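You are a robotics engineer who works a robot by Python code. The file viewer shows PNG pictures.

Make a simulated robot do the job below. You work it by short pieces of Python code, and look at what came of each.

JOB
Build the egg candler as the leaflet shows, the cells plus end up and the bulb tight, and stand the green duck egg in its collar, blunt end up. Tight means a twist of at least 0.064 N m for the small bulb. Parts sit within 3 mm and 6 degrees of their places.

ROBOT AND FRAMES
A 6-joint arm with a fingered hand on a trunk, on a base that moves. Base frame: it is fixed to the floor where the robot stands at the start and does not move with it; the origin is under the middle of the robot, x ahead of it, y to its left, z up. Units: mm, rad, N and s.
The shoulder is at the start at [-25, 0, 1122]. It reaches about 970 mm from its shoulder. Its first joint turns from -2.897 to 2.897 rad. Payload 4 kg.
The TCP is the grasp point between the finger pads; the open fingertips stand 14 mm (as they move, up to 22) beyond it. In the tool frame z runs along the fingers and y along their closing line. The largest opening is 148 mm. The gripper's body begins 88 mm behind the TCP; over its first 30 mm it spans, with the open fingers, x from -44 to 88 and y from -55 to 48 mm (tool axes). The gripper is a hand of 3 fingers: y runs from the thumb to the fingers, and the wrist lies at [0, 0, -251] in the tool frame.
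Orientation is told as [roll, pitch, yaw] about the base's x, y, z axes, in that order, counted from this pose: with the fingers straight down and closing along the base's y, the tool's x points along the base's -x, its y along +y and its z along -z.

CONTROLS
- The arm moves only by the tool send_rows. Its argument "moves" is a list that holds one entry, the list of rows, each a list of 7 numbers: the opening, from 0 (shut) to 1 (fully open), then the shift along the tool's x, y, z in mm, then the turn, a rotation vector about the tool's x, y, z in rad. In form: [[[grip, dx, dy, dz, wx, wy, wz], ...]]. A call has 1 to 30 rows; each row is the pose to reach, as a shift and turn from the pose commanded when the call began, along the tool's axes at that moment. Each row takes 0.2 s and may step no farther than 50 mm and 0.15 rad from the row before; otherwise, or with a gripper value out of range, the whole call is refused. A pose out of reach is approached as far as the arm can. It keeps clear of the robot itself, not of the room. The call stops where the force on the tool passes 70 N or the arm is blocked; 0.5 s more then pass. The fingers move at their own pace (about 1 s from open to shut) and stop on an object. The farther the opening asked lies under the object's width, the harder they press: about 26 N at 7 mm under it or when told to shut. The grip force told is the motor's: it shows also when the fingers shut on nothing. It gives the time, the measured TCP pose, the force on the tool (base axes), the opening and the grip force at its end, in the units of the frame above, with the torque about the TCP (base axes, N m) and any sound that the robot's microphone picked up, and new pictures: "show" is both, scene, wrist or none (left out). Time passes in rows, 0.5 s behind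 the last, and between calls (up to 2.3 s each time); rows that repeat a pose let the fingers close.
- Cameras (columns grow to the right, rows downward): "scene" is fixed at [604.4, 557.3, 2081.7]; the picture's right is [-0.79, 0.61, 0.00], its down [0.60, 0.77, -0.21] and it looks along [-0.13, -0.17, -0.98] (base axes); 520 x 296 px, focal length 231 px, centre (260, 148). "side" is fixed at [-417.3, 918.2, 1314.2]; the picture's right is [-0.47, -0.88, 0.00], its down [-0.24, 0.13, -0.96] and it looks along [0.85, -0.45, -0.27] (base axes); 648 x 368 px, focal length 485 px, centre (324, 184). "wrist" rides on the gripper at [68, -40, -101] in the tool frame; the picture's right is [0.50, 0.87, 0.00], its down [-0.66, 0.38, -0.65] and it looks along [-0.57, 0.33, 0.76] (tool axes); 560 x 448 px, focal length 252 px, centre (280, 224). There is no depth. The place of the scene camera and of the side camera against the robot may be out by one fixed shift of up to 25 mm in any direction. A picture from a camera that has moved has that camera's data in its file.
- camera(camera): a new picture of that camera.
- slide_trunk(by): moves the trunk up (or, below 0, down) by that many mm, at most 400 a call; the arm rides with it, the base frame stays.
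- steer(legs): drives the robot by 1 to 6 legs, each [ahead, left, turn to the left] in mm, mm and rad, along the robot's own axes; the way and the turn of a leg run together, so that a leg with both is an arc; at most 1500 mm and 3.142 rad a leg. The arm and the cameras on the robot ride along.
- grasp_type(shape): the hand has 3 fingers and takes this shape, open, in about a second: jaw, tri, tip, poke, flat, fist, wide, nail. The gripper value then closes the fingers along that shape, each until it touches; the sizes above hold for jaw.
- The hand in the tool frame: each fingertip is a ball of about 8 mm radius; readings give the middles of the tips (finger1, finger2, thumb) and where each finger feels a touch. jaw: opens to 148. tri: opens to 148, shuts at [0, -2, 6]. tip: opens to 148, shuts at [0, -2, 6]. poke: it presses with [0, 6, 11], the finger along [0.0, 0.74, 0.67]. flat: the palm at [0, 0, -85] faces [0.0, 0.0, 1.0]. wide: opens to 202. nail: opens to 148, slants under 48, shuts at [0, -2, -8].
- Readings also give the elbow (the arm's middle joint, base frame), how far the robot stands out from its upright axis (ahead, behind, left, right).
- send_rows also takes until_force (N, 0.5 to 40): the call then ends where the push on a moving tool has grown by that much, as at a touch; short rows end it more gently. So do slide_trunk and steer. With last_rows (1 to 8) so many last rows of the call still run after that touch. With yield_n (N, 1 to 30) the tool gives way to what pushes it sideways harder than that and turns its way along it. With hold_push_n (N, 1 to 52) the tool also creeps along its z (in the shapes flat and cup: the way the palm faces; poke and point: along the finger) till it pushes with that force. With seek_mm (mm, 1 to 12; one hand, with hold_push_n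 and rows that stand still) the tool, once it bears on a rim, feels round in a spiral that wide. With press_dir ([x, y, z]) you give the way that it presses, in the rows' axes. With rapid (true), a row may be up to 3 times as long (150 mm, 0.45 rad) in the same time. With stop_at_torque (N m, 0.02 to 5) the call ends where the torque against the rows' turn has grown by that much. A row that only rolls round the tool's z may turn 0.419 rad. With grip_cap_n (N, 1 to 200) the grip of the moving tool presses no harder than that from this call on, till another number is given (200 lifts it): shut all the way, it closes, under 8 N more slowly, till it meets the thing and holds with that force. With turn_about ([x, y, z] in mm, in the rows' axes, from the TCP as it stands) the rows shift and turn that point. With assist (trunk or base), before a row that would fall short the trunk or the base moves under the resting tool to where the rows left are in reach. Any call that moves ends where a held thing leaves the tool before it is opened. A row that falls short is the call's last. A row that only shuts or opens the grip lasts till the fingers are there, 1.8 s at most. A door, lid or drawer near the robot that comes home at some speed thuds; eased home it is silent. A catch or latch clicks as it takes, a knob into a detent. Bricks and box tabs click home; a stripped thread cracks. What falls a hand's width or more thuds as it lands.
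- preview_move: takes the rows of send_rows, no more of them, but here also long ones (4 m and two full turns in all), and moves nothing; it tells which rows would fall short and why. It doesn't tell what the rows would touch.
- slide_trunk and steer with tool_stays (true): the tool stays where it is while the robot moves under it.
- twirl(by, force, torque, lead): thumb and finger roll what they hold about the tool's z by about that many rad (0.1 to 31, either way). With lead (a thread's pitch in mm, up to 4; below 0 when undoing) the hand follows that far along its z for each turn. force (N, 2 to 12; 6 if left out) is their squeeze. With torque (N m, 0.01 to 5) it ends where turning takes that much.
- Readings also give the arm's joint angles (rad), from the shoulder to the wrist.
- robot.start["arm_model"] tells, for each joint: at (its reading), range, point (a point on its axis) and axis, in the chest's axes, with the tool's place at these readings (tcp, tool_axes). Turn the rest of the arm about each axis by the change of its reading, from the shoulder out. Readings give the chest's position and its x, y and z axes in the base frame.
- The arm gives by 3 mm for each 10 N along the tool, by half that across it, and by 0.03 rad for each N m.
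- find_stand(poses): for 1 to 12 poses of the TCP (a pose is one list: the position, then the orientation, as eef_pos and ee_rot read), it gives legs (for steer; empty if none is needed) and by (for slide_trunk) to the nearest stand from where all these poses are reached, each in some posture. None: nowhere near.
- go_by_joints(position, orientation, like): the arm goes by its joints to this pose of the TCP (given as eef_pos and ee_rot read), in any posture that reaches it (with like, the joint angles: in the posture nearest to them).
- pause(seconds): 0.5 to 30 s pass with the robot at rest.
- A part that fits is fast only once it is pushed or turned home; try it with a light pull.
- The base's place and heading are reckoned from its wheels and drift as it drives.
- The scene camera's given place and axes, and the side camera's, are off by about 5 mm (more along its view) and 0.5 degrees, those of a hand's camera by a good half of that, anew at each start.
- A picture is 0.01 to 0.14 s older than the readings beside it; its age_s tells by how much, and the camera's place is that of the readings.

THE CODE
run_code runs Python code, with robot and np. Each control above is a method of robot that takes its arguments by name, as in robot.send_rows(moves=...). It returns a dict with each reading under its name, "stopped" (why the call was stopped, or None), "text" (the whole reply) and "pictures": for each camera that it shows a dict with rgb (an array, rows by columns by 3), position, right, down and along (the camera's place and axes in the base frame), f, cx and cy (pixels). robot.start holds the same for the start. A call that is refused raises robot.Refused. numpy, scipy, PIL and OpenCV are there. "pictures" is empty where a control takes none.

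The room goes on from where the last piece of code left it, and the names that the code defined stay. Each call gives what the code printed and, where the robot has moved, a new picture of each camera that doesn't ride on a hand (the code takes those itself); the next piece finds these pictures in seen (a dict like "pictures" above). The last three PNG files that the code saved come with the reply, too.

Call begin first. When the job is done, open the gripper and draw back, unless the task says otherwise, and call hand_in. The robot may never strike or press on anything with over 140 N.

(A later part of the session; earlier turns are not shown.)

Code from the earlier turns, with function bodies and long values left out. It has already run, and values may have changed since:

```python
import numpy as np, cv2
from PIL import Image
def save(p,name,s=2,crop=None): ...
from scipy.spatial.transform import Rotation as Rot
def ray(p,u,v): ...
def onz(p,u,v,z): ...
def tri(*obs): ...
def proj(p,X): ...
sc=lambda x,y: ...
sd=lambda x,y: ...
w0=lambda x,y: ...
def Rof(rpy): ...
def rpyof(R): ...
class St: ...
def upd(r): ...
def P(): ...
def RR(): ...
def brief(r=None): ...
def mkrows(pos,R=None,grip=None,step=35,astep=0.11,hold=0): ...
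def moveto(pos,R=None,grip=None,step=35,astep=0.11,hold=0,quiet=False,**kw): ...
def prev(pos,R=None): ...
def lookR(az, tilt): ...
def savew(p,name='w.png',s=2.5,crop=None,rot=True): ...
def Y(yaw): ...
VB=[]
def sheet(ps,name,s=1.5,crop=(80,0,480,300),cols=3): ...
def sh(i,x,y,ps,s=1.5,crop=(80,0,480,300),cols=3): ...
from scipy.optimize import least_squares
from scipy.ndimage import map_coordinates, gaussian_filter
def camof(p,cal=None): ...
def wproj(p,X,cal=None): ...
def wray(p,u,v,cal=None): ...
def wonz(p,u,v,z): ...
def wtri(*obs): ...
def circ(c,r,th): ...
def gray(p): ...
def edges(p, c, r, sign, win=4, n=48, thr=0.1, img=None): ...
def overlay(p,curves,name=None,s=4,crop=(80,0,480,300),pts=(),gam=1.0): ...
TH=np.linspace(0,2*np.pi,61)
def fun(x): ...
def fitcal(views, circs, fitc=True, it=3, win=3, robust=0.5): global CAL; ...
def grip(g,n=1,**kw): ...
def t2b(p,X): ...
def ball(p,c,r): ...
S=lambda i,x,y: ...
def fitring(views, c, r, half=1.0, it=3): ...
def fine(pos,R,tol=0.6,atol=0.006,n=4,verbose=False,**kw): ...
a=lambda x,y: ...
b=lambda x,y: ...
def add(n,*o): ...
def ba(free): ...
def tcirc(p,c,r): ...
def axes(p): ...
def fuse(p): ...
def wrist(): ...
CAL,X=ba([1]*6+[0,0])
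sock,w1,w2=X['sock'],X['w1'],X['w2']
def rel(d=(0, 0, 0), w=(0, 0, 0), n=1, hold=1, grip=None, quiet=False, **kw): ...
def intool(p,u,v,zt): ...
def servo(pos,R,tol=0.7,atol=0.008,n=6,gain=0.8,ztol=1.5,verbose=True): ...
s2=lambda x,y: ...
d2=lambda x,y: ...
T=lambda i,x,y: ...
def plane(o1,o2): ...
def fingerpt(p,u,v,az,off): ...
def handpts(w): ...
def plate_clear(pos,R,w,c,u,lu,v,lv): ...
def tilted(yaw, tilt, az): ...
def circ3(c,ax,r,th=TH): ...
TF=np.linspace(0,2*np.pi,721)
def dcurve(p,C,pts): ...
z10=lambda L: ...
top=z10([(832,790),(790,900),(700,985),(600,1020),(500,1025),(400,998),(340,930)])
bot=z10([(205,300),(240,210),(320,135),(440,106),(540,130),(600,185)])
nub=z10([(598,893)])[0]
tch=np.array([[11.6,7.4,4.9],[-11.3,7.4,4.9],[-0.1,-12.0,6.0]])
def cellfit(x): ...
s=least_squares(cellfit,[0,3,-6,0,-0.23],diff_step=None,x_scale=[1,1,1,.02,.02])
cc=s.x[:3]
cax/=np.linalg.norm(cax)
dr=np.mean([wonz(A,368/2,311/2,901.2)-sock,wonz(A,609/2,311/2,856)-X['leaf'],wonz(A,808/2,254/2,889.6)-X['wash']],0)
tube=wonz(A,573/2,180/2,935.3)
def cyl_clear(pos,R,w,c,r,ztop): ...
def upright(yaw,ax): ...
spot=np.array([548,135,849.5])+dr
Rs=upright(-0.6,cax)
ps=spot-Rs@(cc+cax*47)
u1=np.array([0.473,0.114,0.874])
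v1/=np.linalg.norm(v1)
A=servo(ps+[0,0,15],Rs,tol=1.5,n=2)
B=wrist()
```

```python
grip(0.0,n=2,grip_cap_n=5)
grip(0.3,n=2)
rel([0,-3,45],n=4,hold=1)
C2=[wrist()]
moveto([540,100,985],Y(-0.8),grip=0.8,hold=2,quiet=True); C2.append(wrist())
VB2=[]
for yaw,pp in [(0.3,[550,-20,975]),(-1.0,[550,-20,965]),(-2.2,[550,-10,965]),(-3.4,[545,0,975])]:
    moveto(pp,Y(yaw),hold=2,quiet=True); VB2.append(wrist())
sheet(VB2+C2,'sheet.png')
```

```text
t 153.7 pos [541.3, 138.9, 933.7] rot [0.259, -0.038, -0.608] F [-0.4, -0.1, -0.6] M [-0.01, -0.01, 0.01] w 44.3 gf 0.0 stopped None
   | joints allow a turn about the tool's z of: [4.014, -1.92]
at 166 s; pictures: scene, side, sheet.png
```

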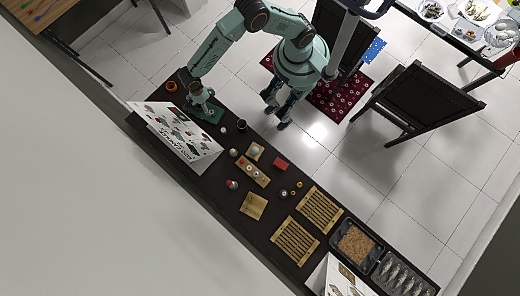

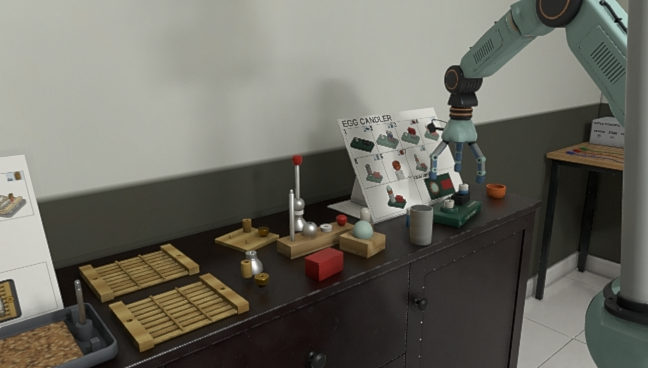

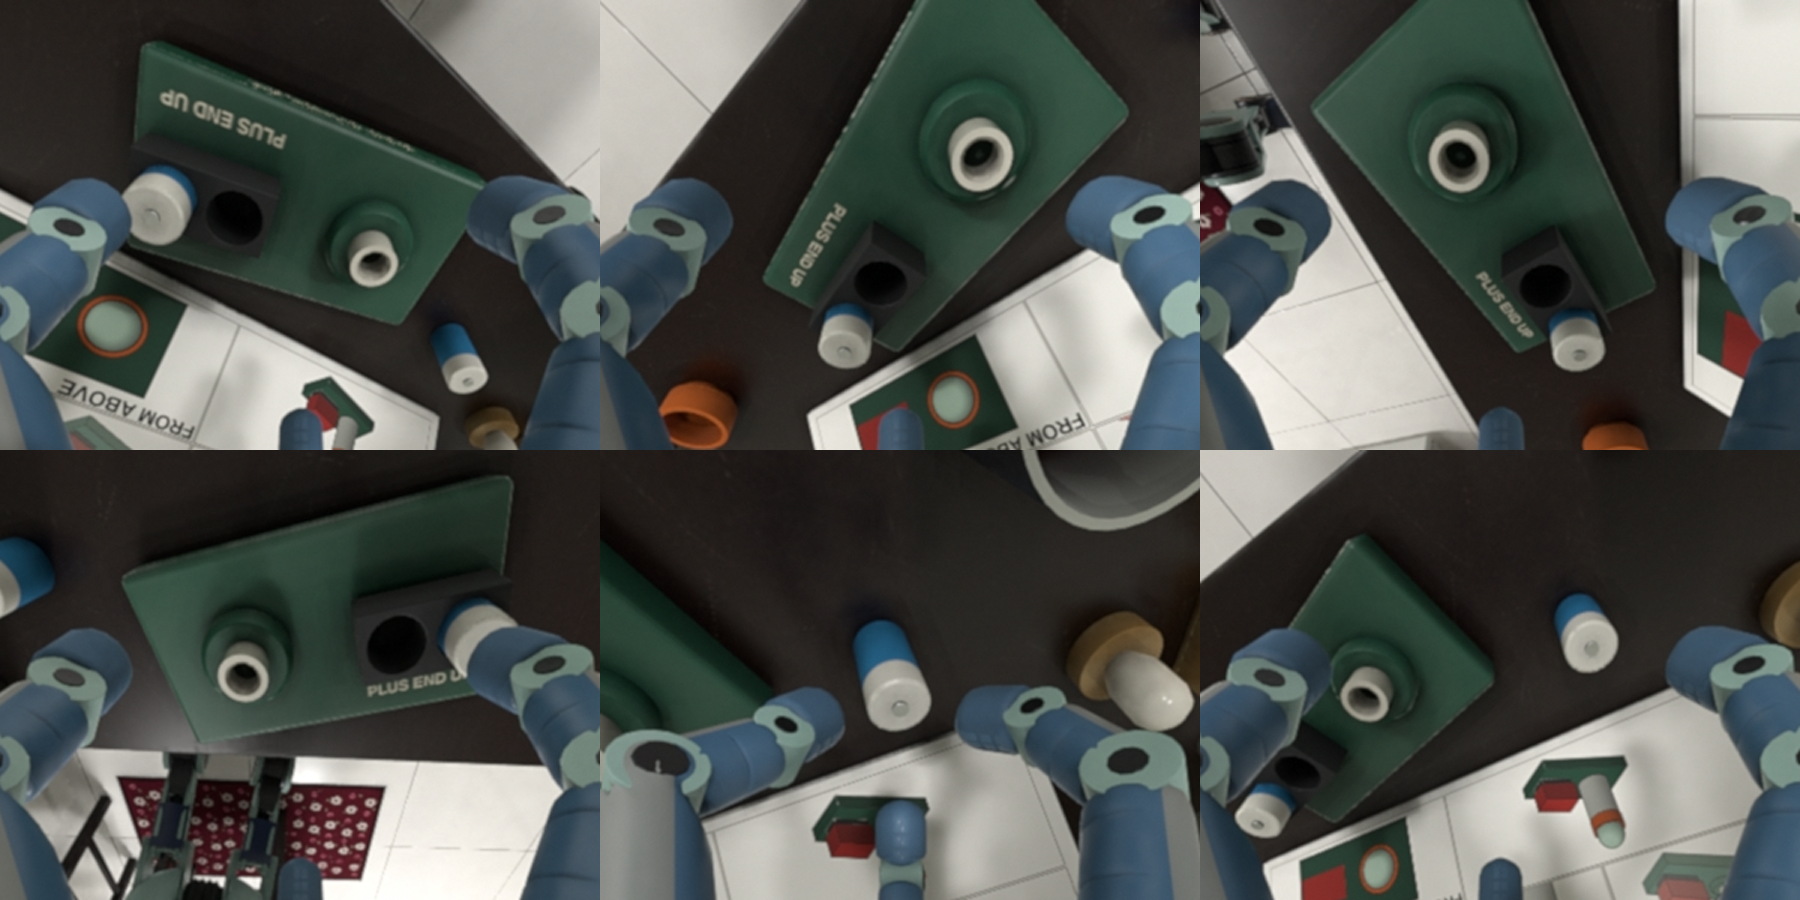

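```python
U=lambda i,x,y: sh(i,x,y,VB2+C2)
np.set_printoptions(precision=2)
oS=[U(0,373,263),U(1,981,159),U(2,1459,162),U(3,243,678),U(5,1366,697)]
oW=[U(0,234,217),U(1,880,283),U(2,1545,286),U(3,397,644),U(5,1300,772)]
oN=[U(0,153,216),U(1,845,352),U(2,1580,355),U(5,1259,825)]
oC=[U(0,468,383),U(4,900,709),U(5,1592,649)]
for o,z in[(oS,901.2),(oW,900.3),(oN,924),(oC,897.3)]: print(wtri(*o),np.mean([wonz(*q,z) for q in o],0))
sock2=np.mean([wonz(*q,901.2) for q in oS],0); w1b=np.mean([wonz(*q,900.3) for q in oW],0)
print(sock2-sock,w1b-w1)
c2=np.mean([wonz(*q,897.3) for q in oC[1:]],0)
np.set_printoptions(precision=1)
yawC=-1.15
moveto([c2[0],c2[1],990],Y(yawC),grip=0.3,quiet=True)
A=servo([c2[0],c2[1],925],Y(yawC),tol=1.0,n=3)
overlay(A,[circ(c2-[0,0,1.2],13.2,TH),circ(c2-[0,0,48],13.2,TH)],'o.png',s=3,crop=(60,0,500,320));
```

```text
(array([536.41,  24.44, 900.52]), [0.5, 0.8, 0.2, 0.2, 0.4]) [536.35  24.47 901.2 ]
(array([570.74, -41.9 , 899.79]), [0.8, 0.2, 0.2, 0.4, 0.6]) [570.61 -41.73 900.3 ]
(array([585.18, -69.75, 924.58]), [1.6, 0.2, 0.7, 0.9]) [585.52 -70.39 924.  ]
(array([543.91, 145.59, 899.87]), [0.3, 0.6, 0.3]) [545.19 147.01 897.3 ]
[-1.29 10.79 -0.03] [-0.13 10.88  0.24]
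  err [-0.5  2.3 65.4] [ 1.9 -2.6  2.2]
  err [-1.8  1.8 -1. ] [-0.  -0.9  1.5]
  err [ 0.8 -1.5 -0.3] [-0.1  0.2  1.4]
  err [ 0.8 -1.5 -0.4] [-0.1  0.2  1.5]
at 173 s; pictures: scene, side, o.png
```

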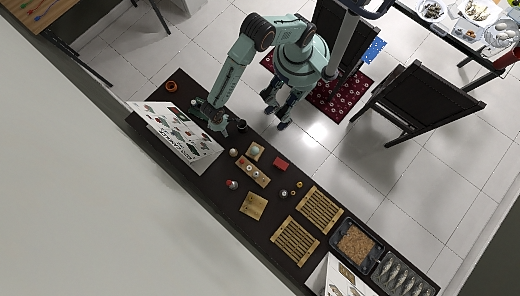

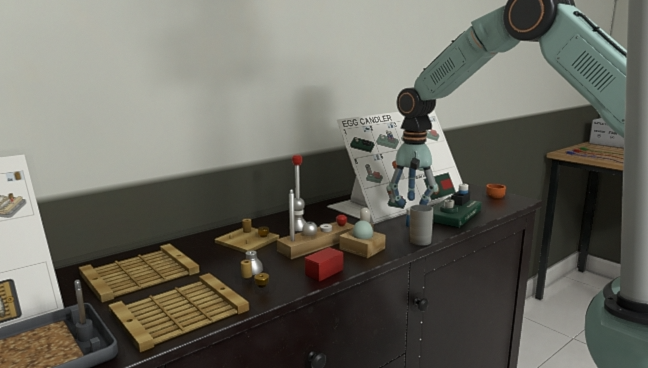

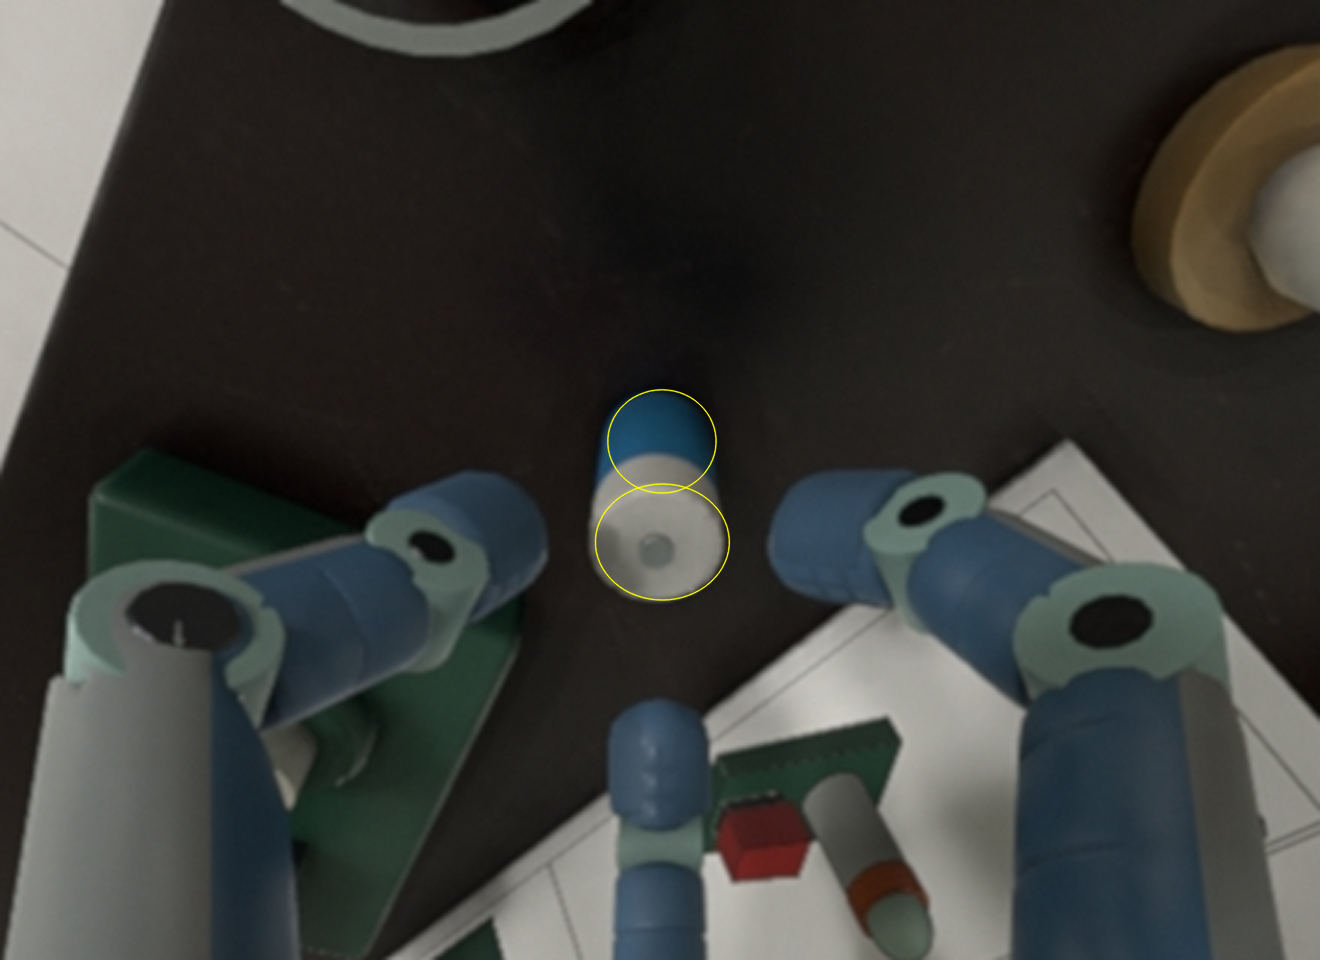

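```python
c2=wonz(A,60+656/3,550/3,898);print(c2)
r=rel([c2[0]-A['tcp'][0],c2[1]-A['tcp'][1],892.8-A['tcp'][2]],n=6,hold=2,until_force=3)
A=wrist();print(A['tcp'])
r=grip(0.0,grip_cap_n=7); brief()
r=grip(0.0,n=3,grip_cap_n=22); brief()
rel([0,0,90],n=5,hold=0,quiet=True)
yawW=-0.576
moveto([w1b[0],w1b[1],985],Y(yawW),step=25,quiet=True)
A=servo([w1b[0],w1b[1],970],Y(yawW),tol=1.2,n=2); brief()
overlay(A,[tcirc(A,[-.5,0.3,-4],13.2),tcirc(A,[-.5,0.3,43],13.2),circ(w1b,14,TH)],'o.png',s=6,crop=(180,70,380,270),gam=0.6);
```

```text
[544.5 144.9 898. ]
t 175.1 pos [545.3, 143.8, 893.0] rot [0.0, 0.0, -1.149] F [0.9, 0.4, -0.2] M [-0.01, 0.02, -0.03] w 43.2 gf 0.1 stopped None
   | mean force: [-0.18, 0.23, -0.25]
   | joints allow a turn about the tool's z of: [3.142, -2.793]
[544.6 143.8 893.5]
t 176.4 pos [545.2, 143.9, 892.9] rot [0.0, 0.0, -1.149] F [0.2, -0.6, -0.9] M [0.01, 0.02, -0.01] w 19.8 gf 5.8 stopped None
   | mean force: [0.14, -0.13, 0.13]
   | touch: [[12.5, 6.9, 6.0], [-11.1, 5.9, 5.8], [1.0, -12.9, 6.6]]
   | joints allow a turn about the tool's z of: [3.142, -2.793]
t 177.2 pos [545.2, 143.9, 892.9] rot [0.0, 0.0, -1.149] F [-0.2, 0.2, -0.6] M [0.03, 0.01, -0.02] w 19.3 gf 22.4 stopped None
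   | mean force: [-0.39, 0.07, -0.04]
   | touch: [[12.4, 8.1, 6.1], [-10.7, 6.7, 4.4], [1.2, -10.7, 5.6]]
   | joints allow a turn about the tool's z of: [3.142, -2.793]
  err [ 2.5 -0.6 13.4] [-0.7  1.1  1.6]
  err [-1.2  0.6 -0.4] [-2.  -0.9  1.5]
  err [ 0.6 -0.1  1. ] [-1.7  0.1  0.7]
t 182.1 pos [572.2, -41.6, 970.8] rot [-0.001, -0.001, -0.574] F [-0.2, 0.0, -0.5] M [-0.02, -0.03, 0.0] w 19.7 gf 22.0 stopped None
   | mean force: [-0.06, -0.18, -0.68]
   | touch: [[13.2, 7.4, 5.6], [-10.1, 5.7, 5.7], [0.9, -11.0, 5.7]]
   | joints allow a turn about the tool's z of: [4.014, -1.745]
at 182 s; pictures: scene, side, o.png
```

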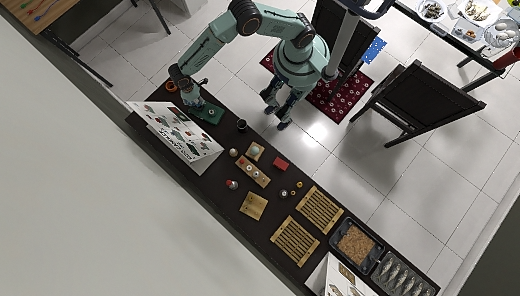

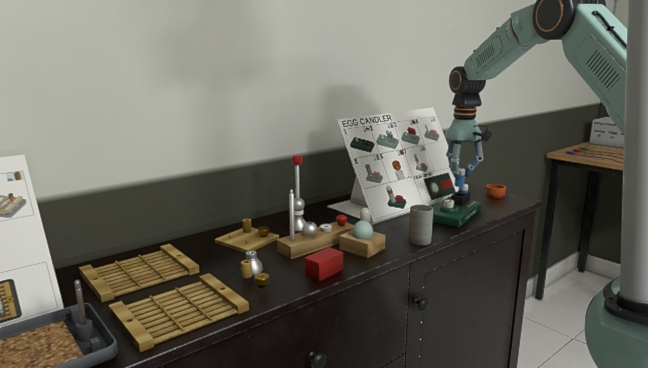

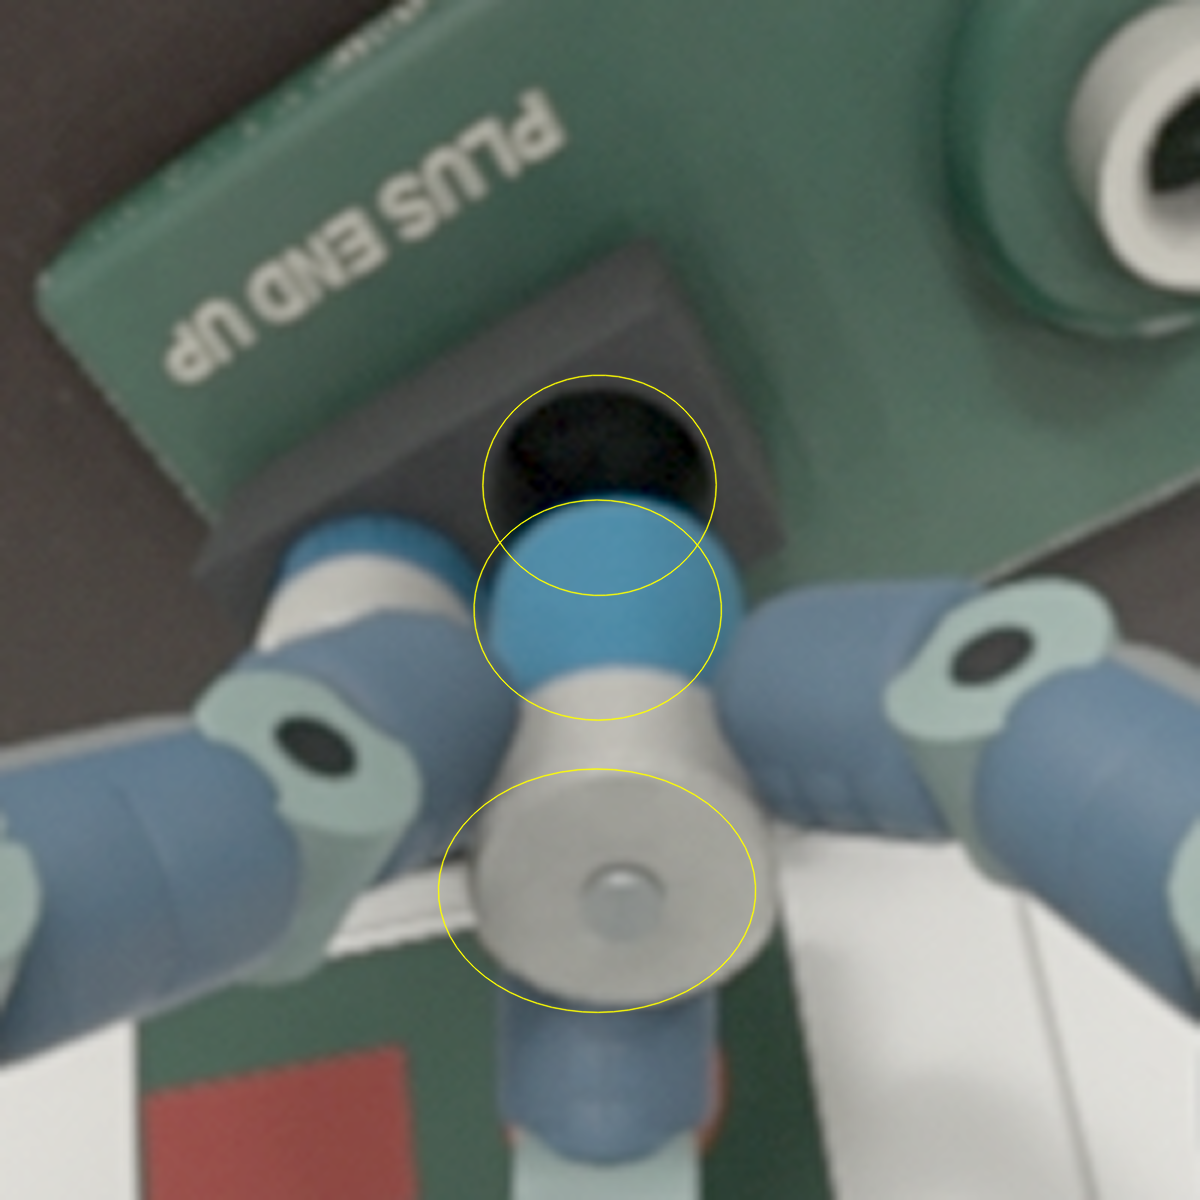

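```python
q=np.array([intool(A,180+u/6,70+v/6,43.) for u,v in[(615,491),(492,600),(742,600),(530,530),(700,522)]])
s=least_squares(lambda x:np.hypot(q[:,0]-x[0],q[:,1]-x[1])-13,[0,0]);print(s.x,s.fun,intool(A,180+623/6,70+905/6,-5.7))
off=np.r_[s.x,0]
tgt=w1b-Y(yawW)@off; tgt[2]=947
A=servo(tgt,Y(yawW),tol=0.8,n=4)
overlay(A,[tcirc(A,[off[0],off[1],43],13.2),circ(w1b,14,TH)],'o.png',s=6,crop=(180,70,380,270),gam=0.6);
```

```text
[1.4 1.7] [ 0.2  0.3  0.2 -0.3 -0.1] [ 1.2  1.8 -5.7]
  err [ 0.4  2.  24. ] [-1.7  0.1  0.7]
  err [-2.1 -0.4  1.1] [-2.  -0.9  0.5]
  err [-1.  -0.6 -0.3] [-2.9 -0.5  1.3]
  err [-0.6  0.9 -0.9] [-2.   0.   1.4]
  err [ 0.8 -0.1  0.1] [-2.4 -0.7  0.9]
at 186 s; pictures: scene, side, o.png
```

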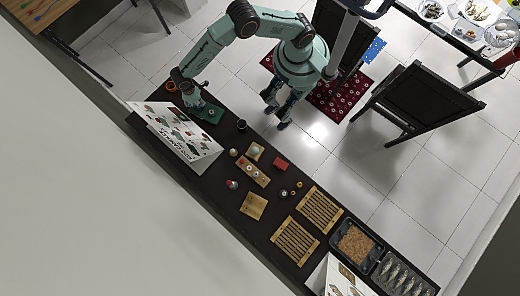

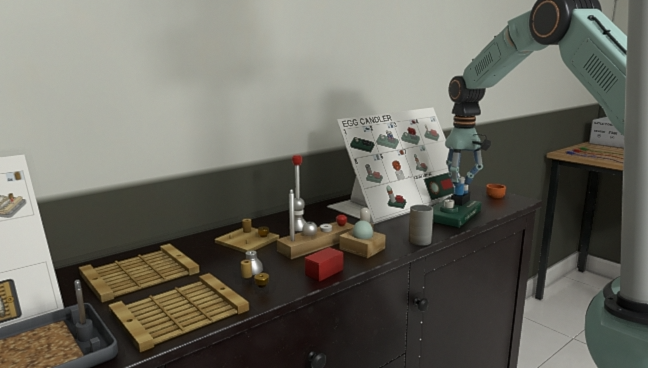

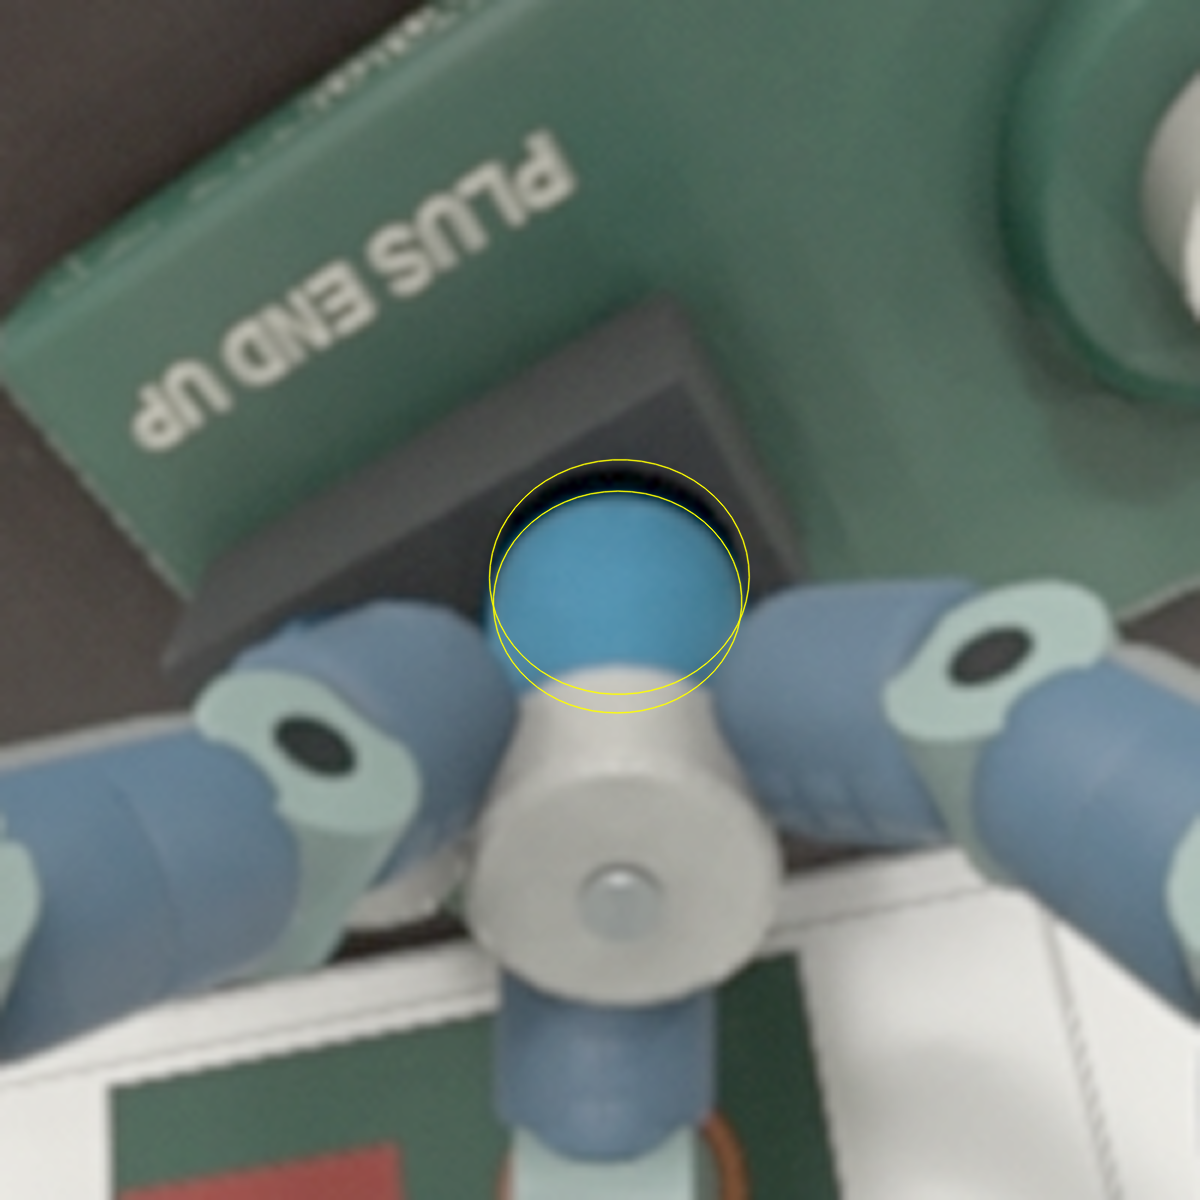

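```python
r=rel([-0.3,0,-34],n=22,hold=2,until_force=3.5)
A=wrist();print(A['tcp'])
overlay(A,[circ(w1b,14,TH)],'o.png',s=4,crop=(150,60,410,300),gam=0.6);
```

```text
t 190.3 pos [571.5, -43.9, 919.2] rot [-0.001, -0.001, -0.574] F [0.4, 0.6, 1.8] M [0.0, 0.0, -0.02] w 19.7 gf 21.8 stopped stopped in row 21: the force on the tool changed by as much as was asked; the commanded pose now lies on the row's line, as far along as the tool got
   | touch: [[13.1, 8.1, 5.9], [-10.5, 5.8, 4.9], [1.1, -10.4, 5.7]]
   | joints allow a turn about the tool's z of: [4.014, -1.745]
   | stopped in row 21: the force on the tool changed by as much as was asked; the commanded pose now lies on the row's line, as far along as the tool got
[571.6 -44.  918.4]
at 190 s; pictures: scene, side, o.png
```

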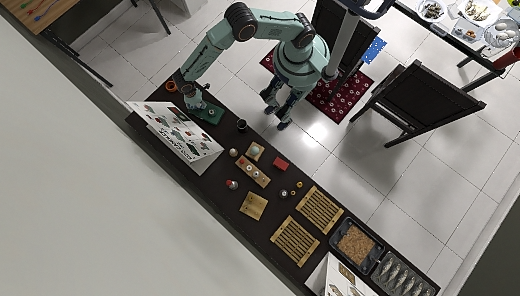

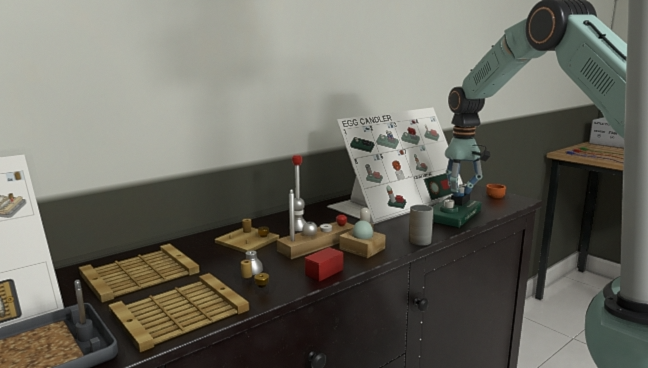

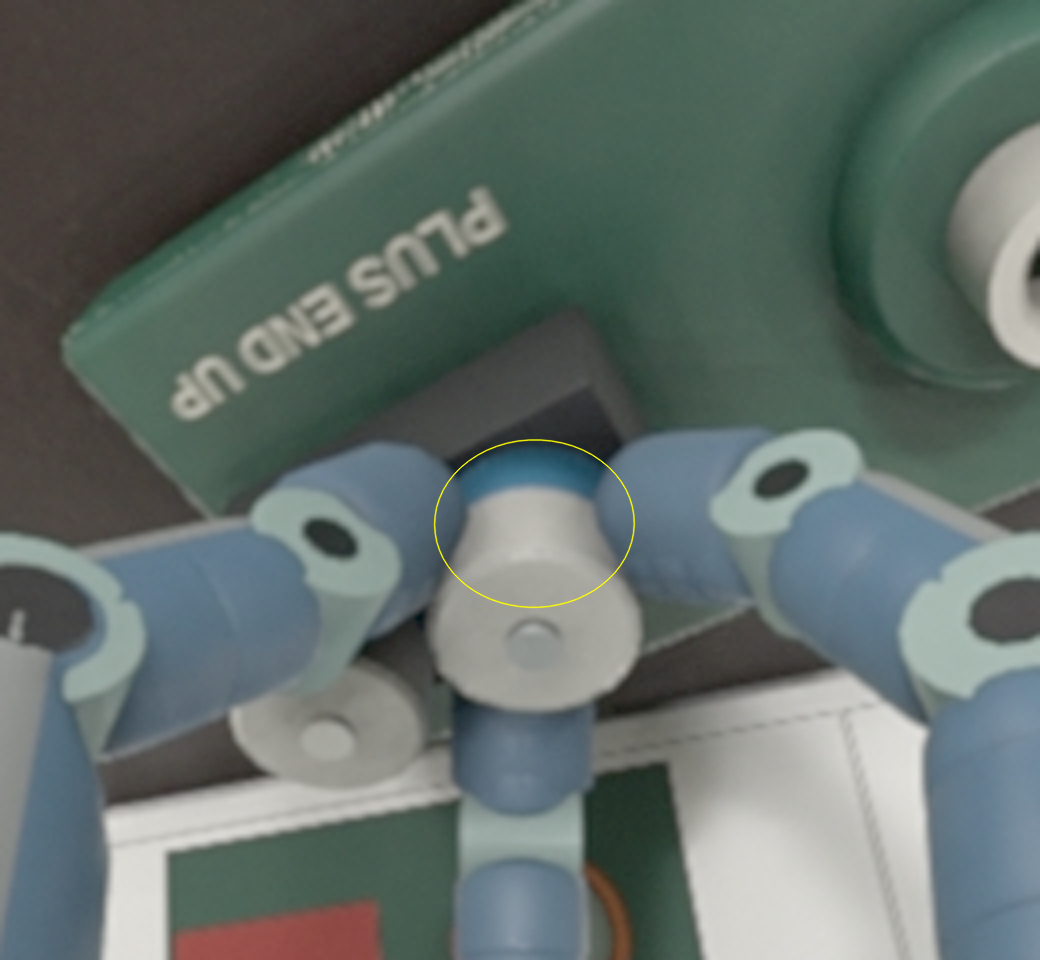

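```python
r=rel(n=7,hold=0,hold_push_n=9)
rel([0,0,2.5],hold=1,quiet=True)
grip(0.27,n=2)
rel([0,0,55],n=4,hold=2,quiet=True)
VK=[wrist()]
moveto([572,-45,990],Y(-1.6),grip=0.8,hold=2,quiet=True);VK.append(wrist())
moveto([572,-45,990],Y(-2.7),hold=2,quiet=True);VK.append(wrist())
moveto([500,100,1070],Y(-1.0),grip=1.0,quiet=True)
moveto([390,380,1070],Y(0.3),quiet=True)
VR=[]
for yaw,pp in [(0.3,[400,470,1010]),(-1.0,[390,470,1000]),(-2.4,[390,470,1000])]:
    moveto(pp,Y(yaw),hold=2,quiet=True); VR.append(wrist())
brief()
sheet(VK+VR,'sheet.png')
```

```text
t 192.2 pos [571.6, -43.8, 918.8] rot [-0.002, -0.003, -0.575] F [-0.6, 0.2, 7.0] M [0.02, 0.03, 0.01] w 19.6 gf 22.2 stopped None
   | mean force: [-0.34, -0.1, 7.38]
   | touch: [[13.2, 8.5, 5.3], [-10.7, 6.0, 4.3], [0.6, -10.5, 5.9]]
   | joints allow a turn about the tool's z of: [4.014, -1.745]
t 215.1 pos [390.4, 469.6, 1000.8] rot [-0.001, -0.001, -2.398] F [0.0, -1.0, -0.4] M [0.01, 0.01, 0.06] w 146.9 gf 0.0 stopped None
   | mean force: [-0.08, -0.18, 0.17]
   | joints allow a turn about the tool's z of: [1.222, -4.712]
at 215 s; pictures: scene, side, sheet.png
```

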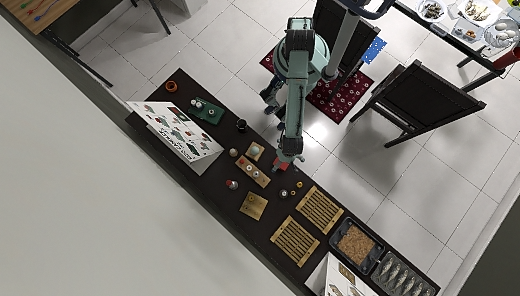

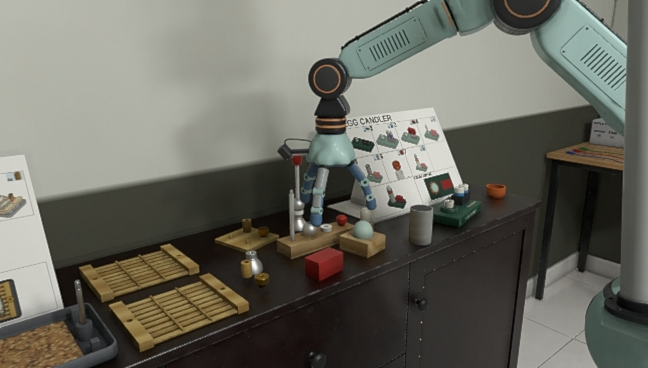

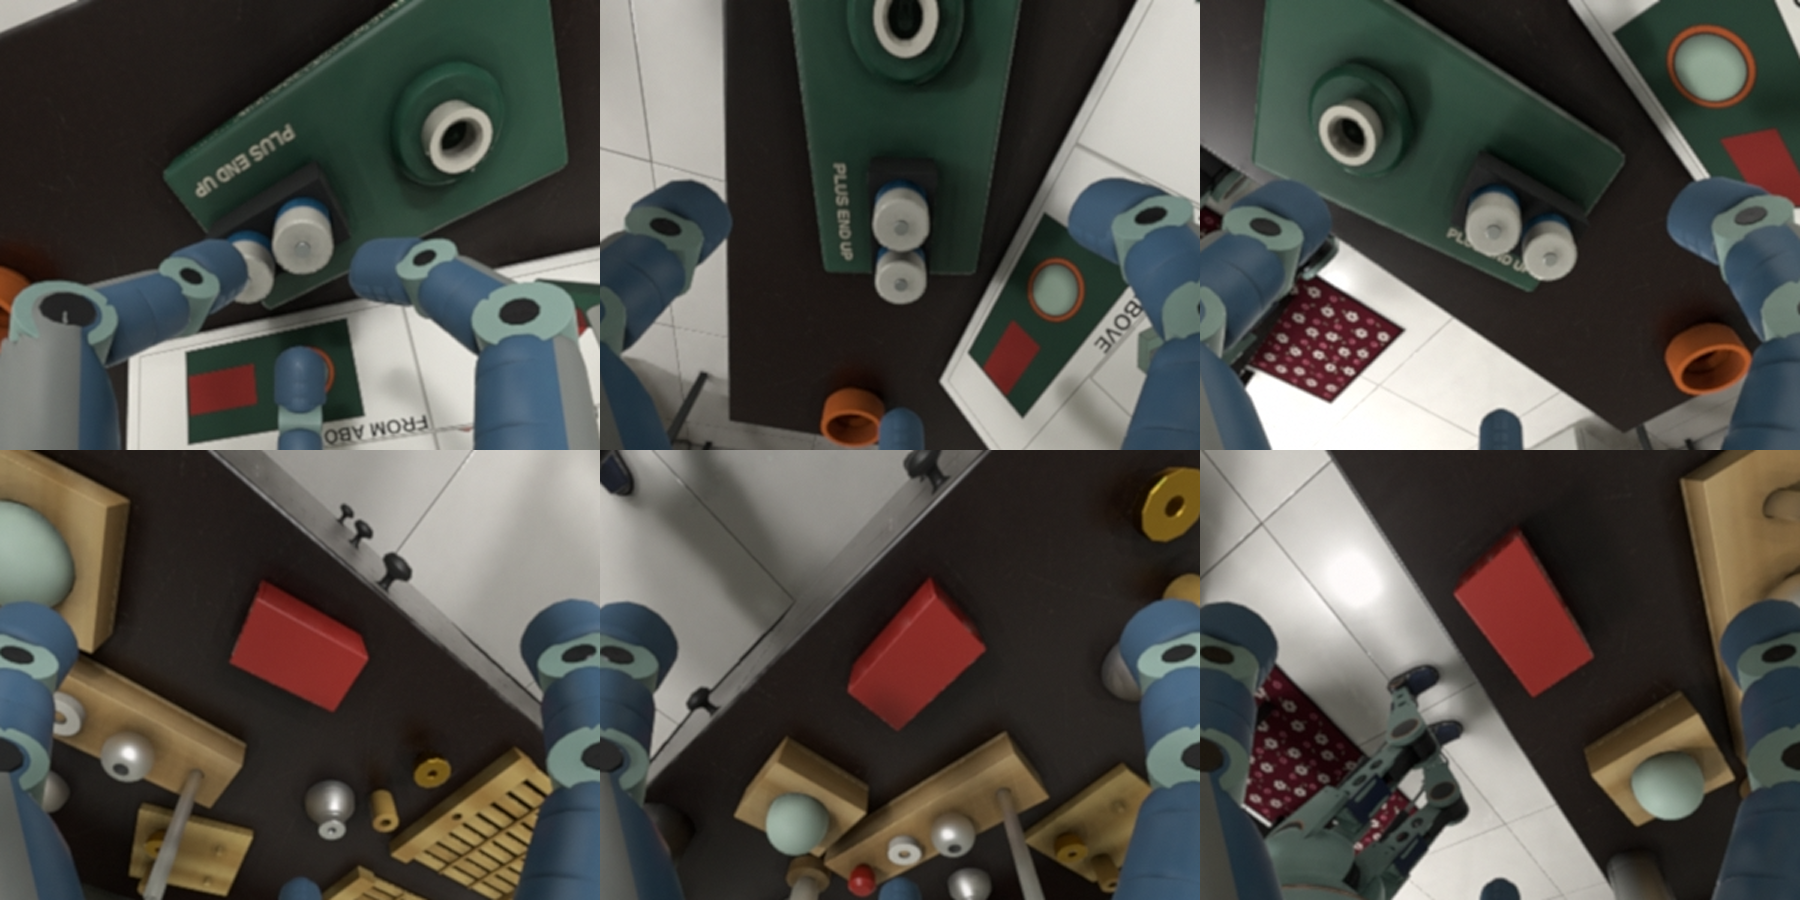

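```python
K=lambda i,x,y: sh(i,x,y,VK+VR)
print(wtri(K(3,368,658),K(4,936,600),K(5,1454,594)))
print(wtri(K(3,333,712),K(4,986,649),K(5,1514,543)))
print(wtri(K(3,230,662),K(4,897,730),K(5,1593,657)))
print(wtri(K(3,258,603),K(4,848,690),K(5,1534,697)))
print('nubs',wtri(K(0,302,248),K(1,902,228),K(2,1493,232)),wtri(K(1,901,285),K(2,1551,259)))
print('sock',wtri(K(0,458,137),K(1,906,20),K(2,1346,133)))
print('rod base',wtri(K(3,196,779),K(4,1003,793)))
def boxpts(x):
    cx,cy,th,L,Wd,z0,z1=x; e1=np.array([np.cos(th),np.sin(th),0]);e2=np.array([-np.sin(th),np.cos(th),0])
    return np.array([[cx,cy,z]+sa*L/2*e1+sb*Wd/2*e2 for z in (z0,z1) for sa,sb in[(1,1),(-1,1),(-1,-1),(1,-1)]])
def boxcurves(x):
    V=boxpts(x); return [V[[0,1,2,3,0]],V[[4,5,6,7,4]]]+[V[[i,i+4]] for i in range(4)]
def redness(p):
    a=p['rgb'].astype(float); return gaussian_filter(a[...,0]-0.5*(a[...,1]+a[...,2]),0.6)
def silfit(views,x0,ptsfun,imgfun,free,it=4,win=4,verbose=True):
    x0=np.array(x0,float); free=np.array(free,bool)
    for _ in range(it):
        E=[]
        for p in views:
            g=imgfun(p); q=wproj(p,ptsfun(x0)); h=cv2.convexHull(q.astype(np.float32),returnPoints=False).ravel(); cen=q.mean(0)
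            for i,j in zip(h,np.roll(h,-1)):
                t=q[j]-q[i];Ln=np.linalg.norm(t)
                if Ln<1e-3: continue
                nn=np.array([t[1],-t[0]])/Ln; nn*=np.sign(nn@(q[i]-cen))
                for f_ in (np.linspace(0.15,0.85,int(Ln/3)) if Ln>8 else [0.5]):
                    s_=np.arange(-win,win+.01,.25); Q=q[i]+t*f_+s_[:,None]*nn
                    if Q.min()<2 or Q[:,0].max()>557 or Q[:,1].max()>445: continue
                    d=-np.gradient(map_coordinates(g,[Q[:,1]-.5,Q[:,0]-.5],order=3,prefilter=False),.25);k=np.argmax(d)
                    if 0<k<len(s_)-1 and d[k]>2: E.append((p,i,j,f_,Q[k],nn))
        def fun(y):
            x=x0.copy();x[free]=y;V=ptsfun(x);qs={id(p):wproj(p,V) for p in views}
            return np.array([(qs[id(p)][i]*(1-f_)+qs[id(p)][j]*f_-Q)@nn for p,i,j,f_,Q,nn in E])
        s=least_squares(fun,x0[free],loss='soft_l1',f_scale=0.5,x_scale='jac');x0[free]=s.x
    if verbose: print('n',len(E),'med',np.median(np.abs(s.fun)))
    return x0
```

```text
(array([375.7, 502.9, 890.9]), [0.9, 0.9, 0.2])
(array([411.9, 516. , 893.6]), [1.2, 1.7, 1.1])
(array([438.3, 447.8, 888.8]), [0.3, 0.7, 0.8])
(array([399.6, 435.6, 891.7]), [1.1, 2.0, 1.5])
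nubs (array([570.7, -43.2, 922.8]), [0.5, 0.2, 0.3]) (array([585.9, -72.7, 921. ]), [0.1, 0.1])
sock (array([536.5,  24.3, 897.8]), [0.5, 1.1, 0.9])
rod base (array([532.1, 492.4, 882.9]), [1.8, 1.8])
at 215 s; pictures: none, as the robot has not moved
```

```python
np.set_printoptions(precision=2)
cov=silfit(VR,[406.4,475.5,np.radians(110),73,39,849.5,891],boxpts,redness,[1,1,1,1,1,0,1]);print(cov,np.degrees(cov[2]))
def green(p):
    a=p['rgb'].astype(float); return -gaussian_filter(a[...,1]-0.5*(a[...,0]+a[...,2]),0.8)
blk0=silfit([VB[i] for i in (0,1,3,4,6,7,9)],[578,-67.1,np.radians(116.6),67,35,875.5,900.3],boxpts,green,[1,1,1,1,1,0,0],win=3);print(blk0,np.degrees(blk0[2]))
ims=[overlay(p,boxcurves(cov),s=3,crop=(180,30,380,200)) for p in VR]
ims2=[overlay(p,boxcurves(blk0),s=3,crop=c,gam=0.6) for p,c in [(VB[1],(110,10,310,180)),(VB[4],(250,0,450,170)),(VB[6],(220,130,420,300))]]
Image.fromarray(np.vstack([np.hstack(ims),np.hstack(ims2)])).save('o.png')
```

```text
n 262 med 0.25432500396874314
[406.12 475.3    1.92  71.78  39.9  849.5  892.92] 109.75208435296828
n 270 med 0.3736023734079834
[577.91 -66.26   2.03  64.99  34.38 875.5  900.3 ] 116.38842880951104
at 215 s; pictures: o.png
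```

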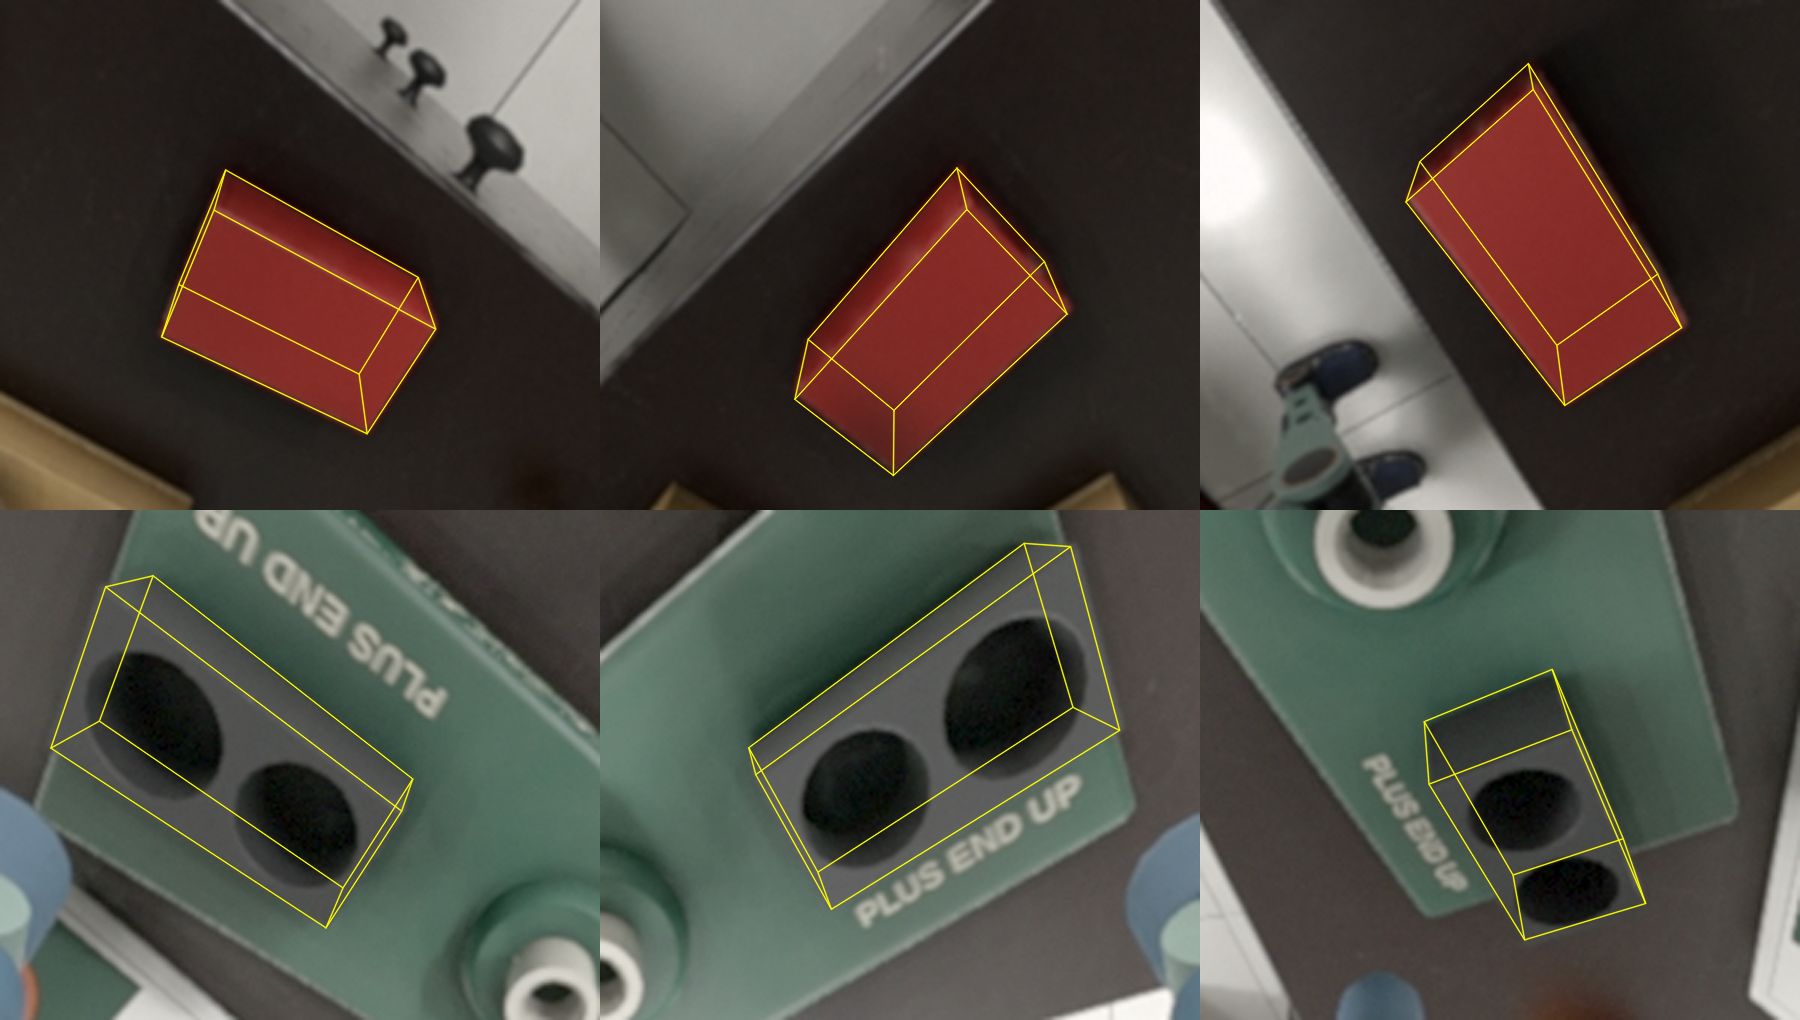

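```python
np.set_printoptions(precision=1)
yawR=cov[2]-np.pi; Rr=Y(yawR)
gR=np.array([cov[0],cov[1],886.5])-Rr@np.array([0,-11,0])
moveto(gR+[0,0,100],Rr,grip=0.62,quiet=True)
A=servo(gR+[0,0,40],Rr,tol=1.0,n=3)
cov=silfit(VR+[A],cov,boxpts,redness,[1,1,1,0,0,0,0]);print(cov)
overlay(A,boxcurves(cov),'o.png',s=3,crop=(60,0,500,360));
```

```text
err [-1.5 -0.6 59.9] [1.9 2.1 0.8]
  err [ 0.9 -0.7  1. ] [ 1.3  2.7 -0.9]
  err [0.8 0.5 0.5] [ 2.8  2.5 -1.1]
n 386 med 0.4997739585740095
[405.8 476.2   1.9  71.8  39.9 849.5 892.9]
at 220 s; pictures: scene, side, o.png
```

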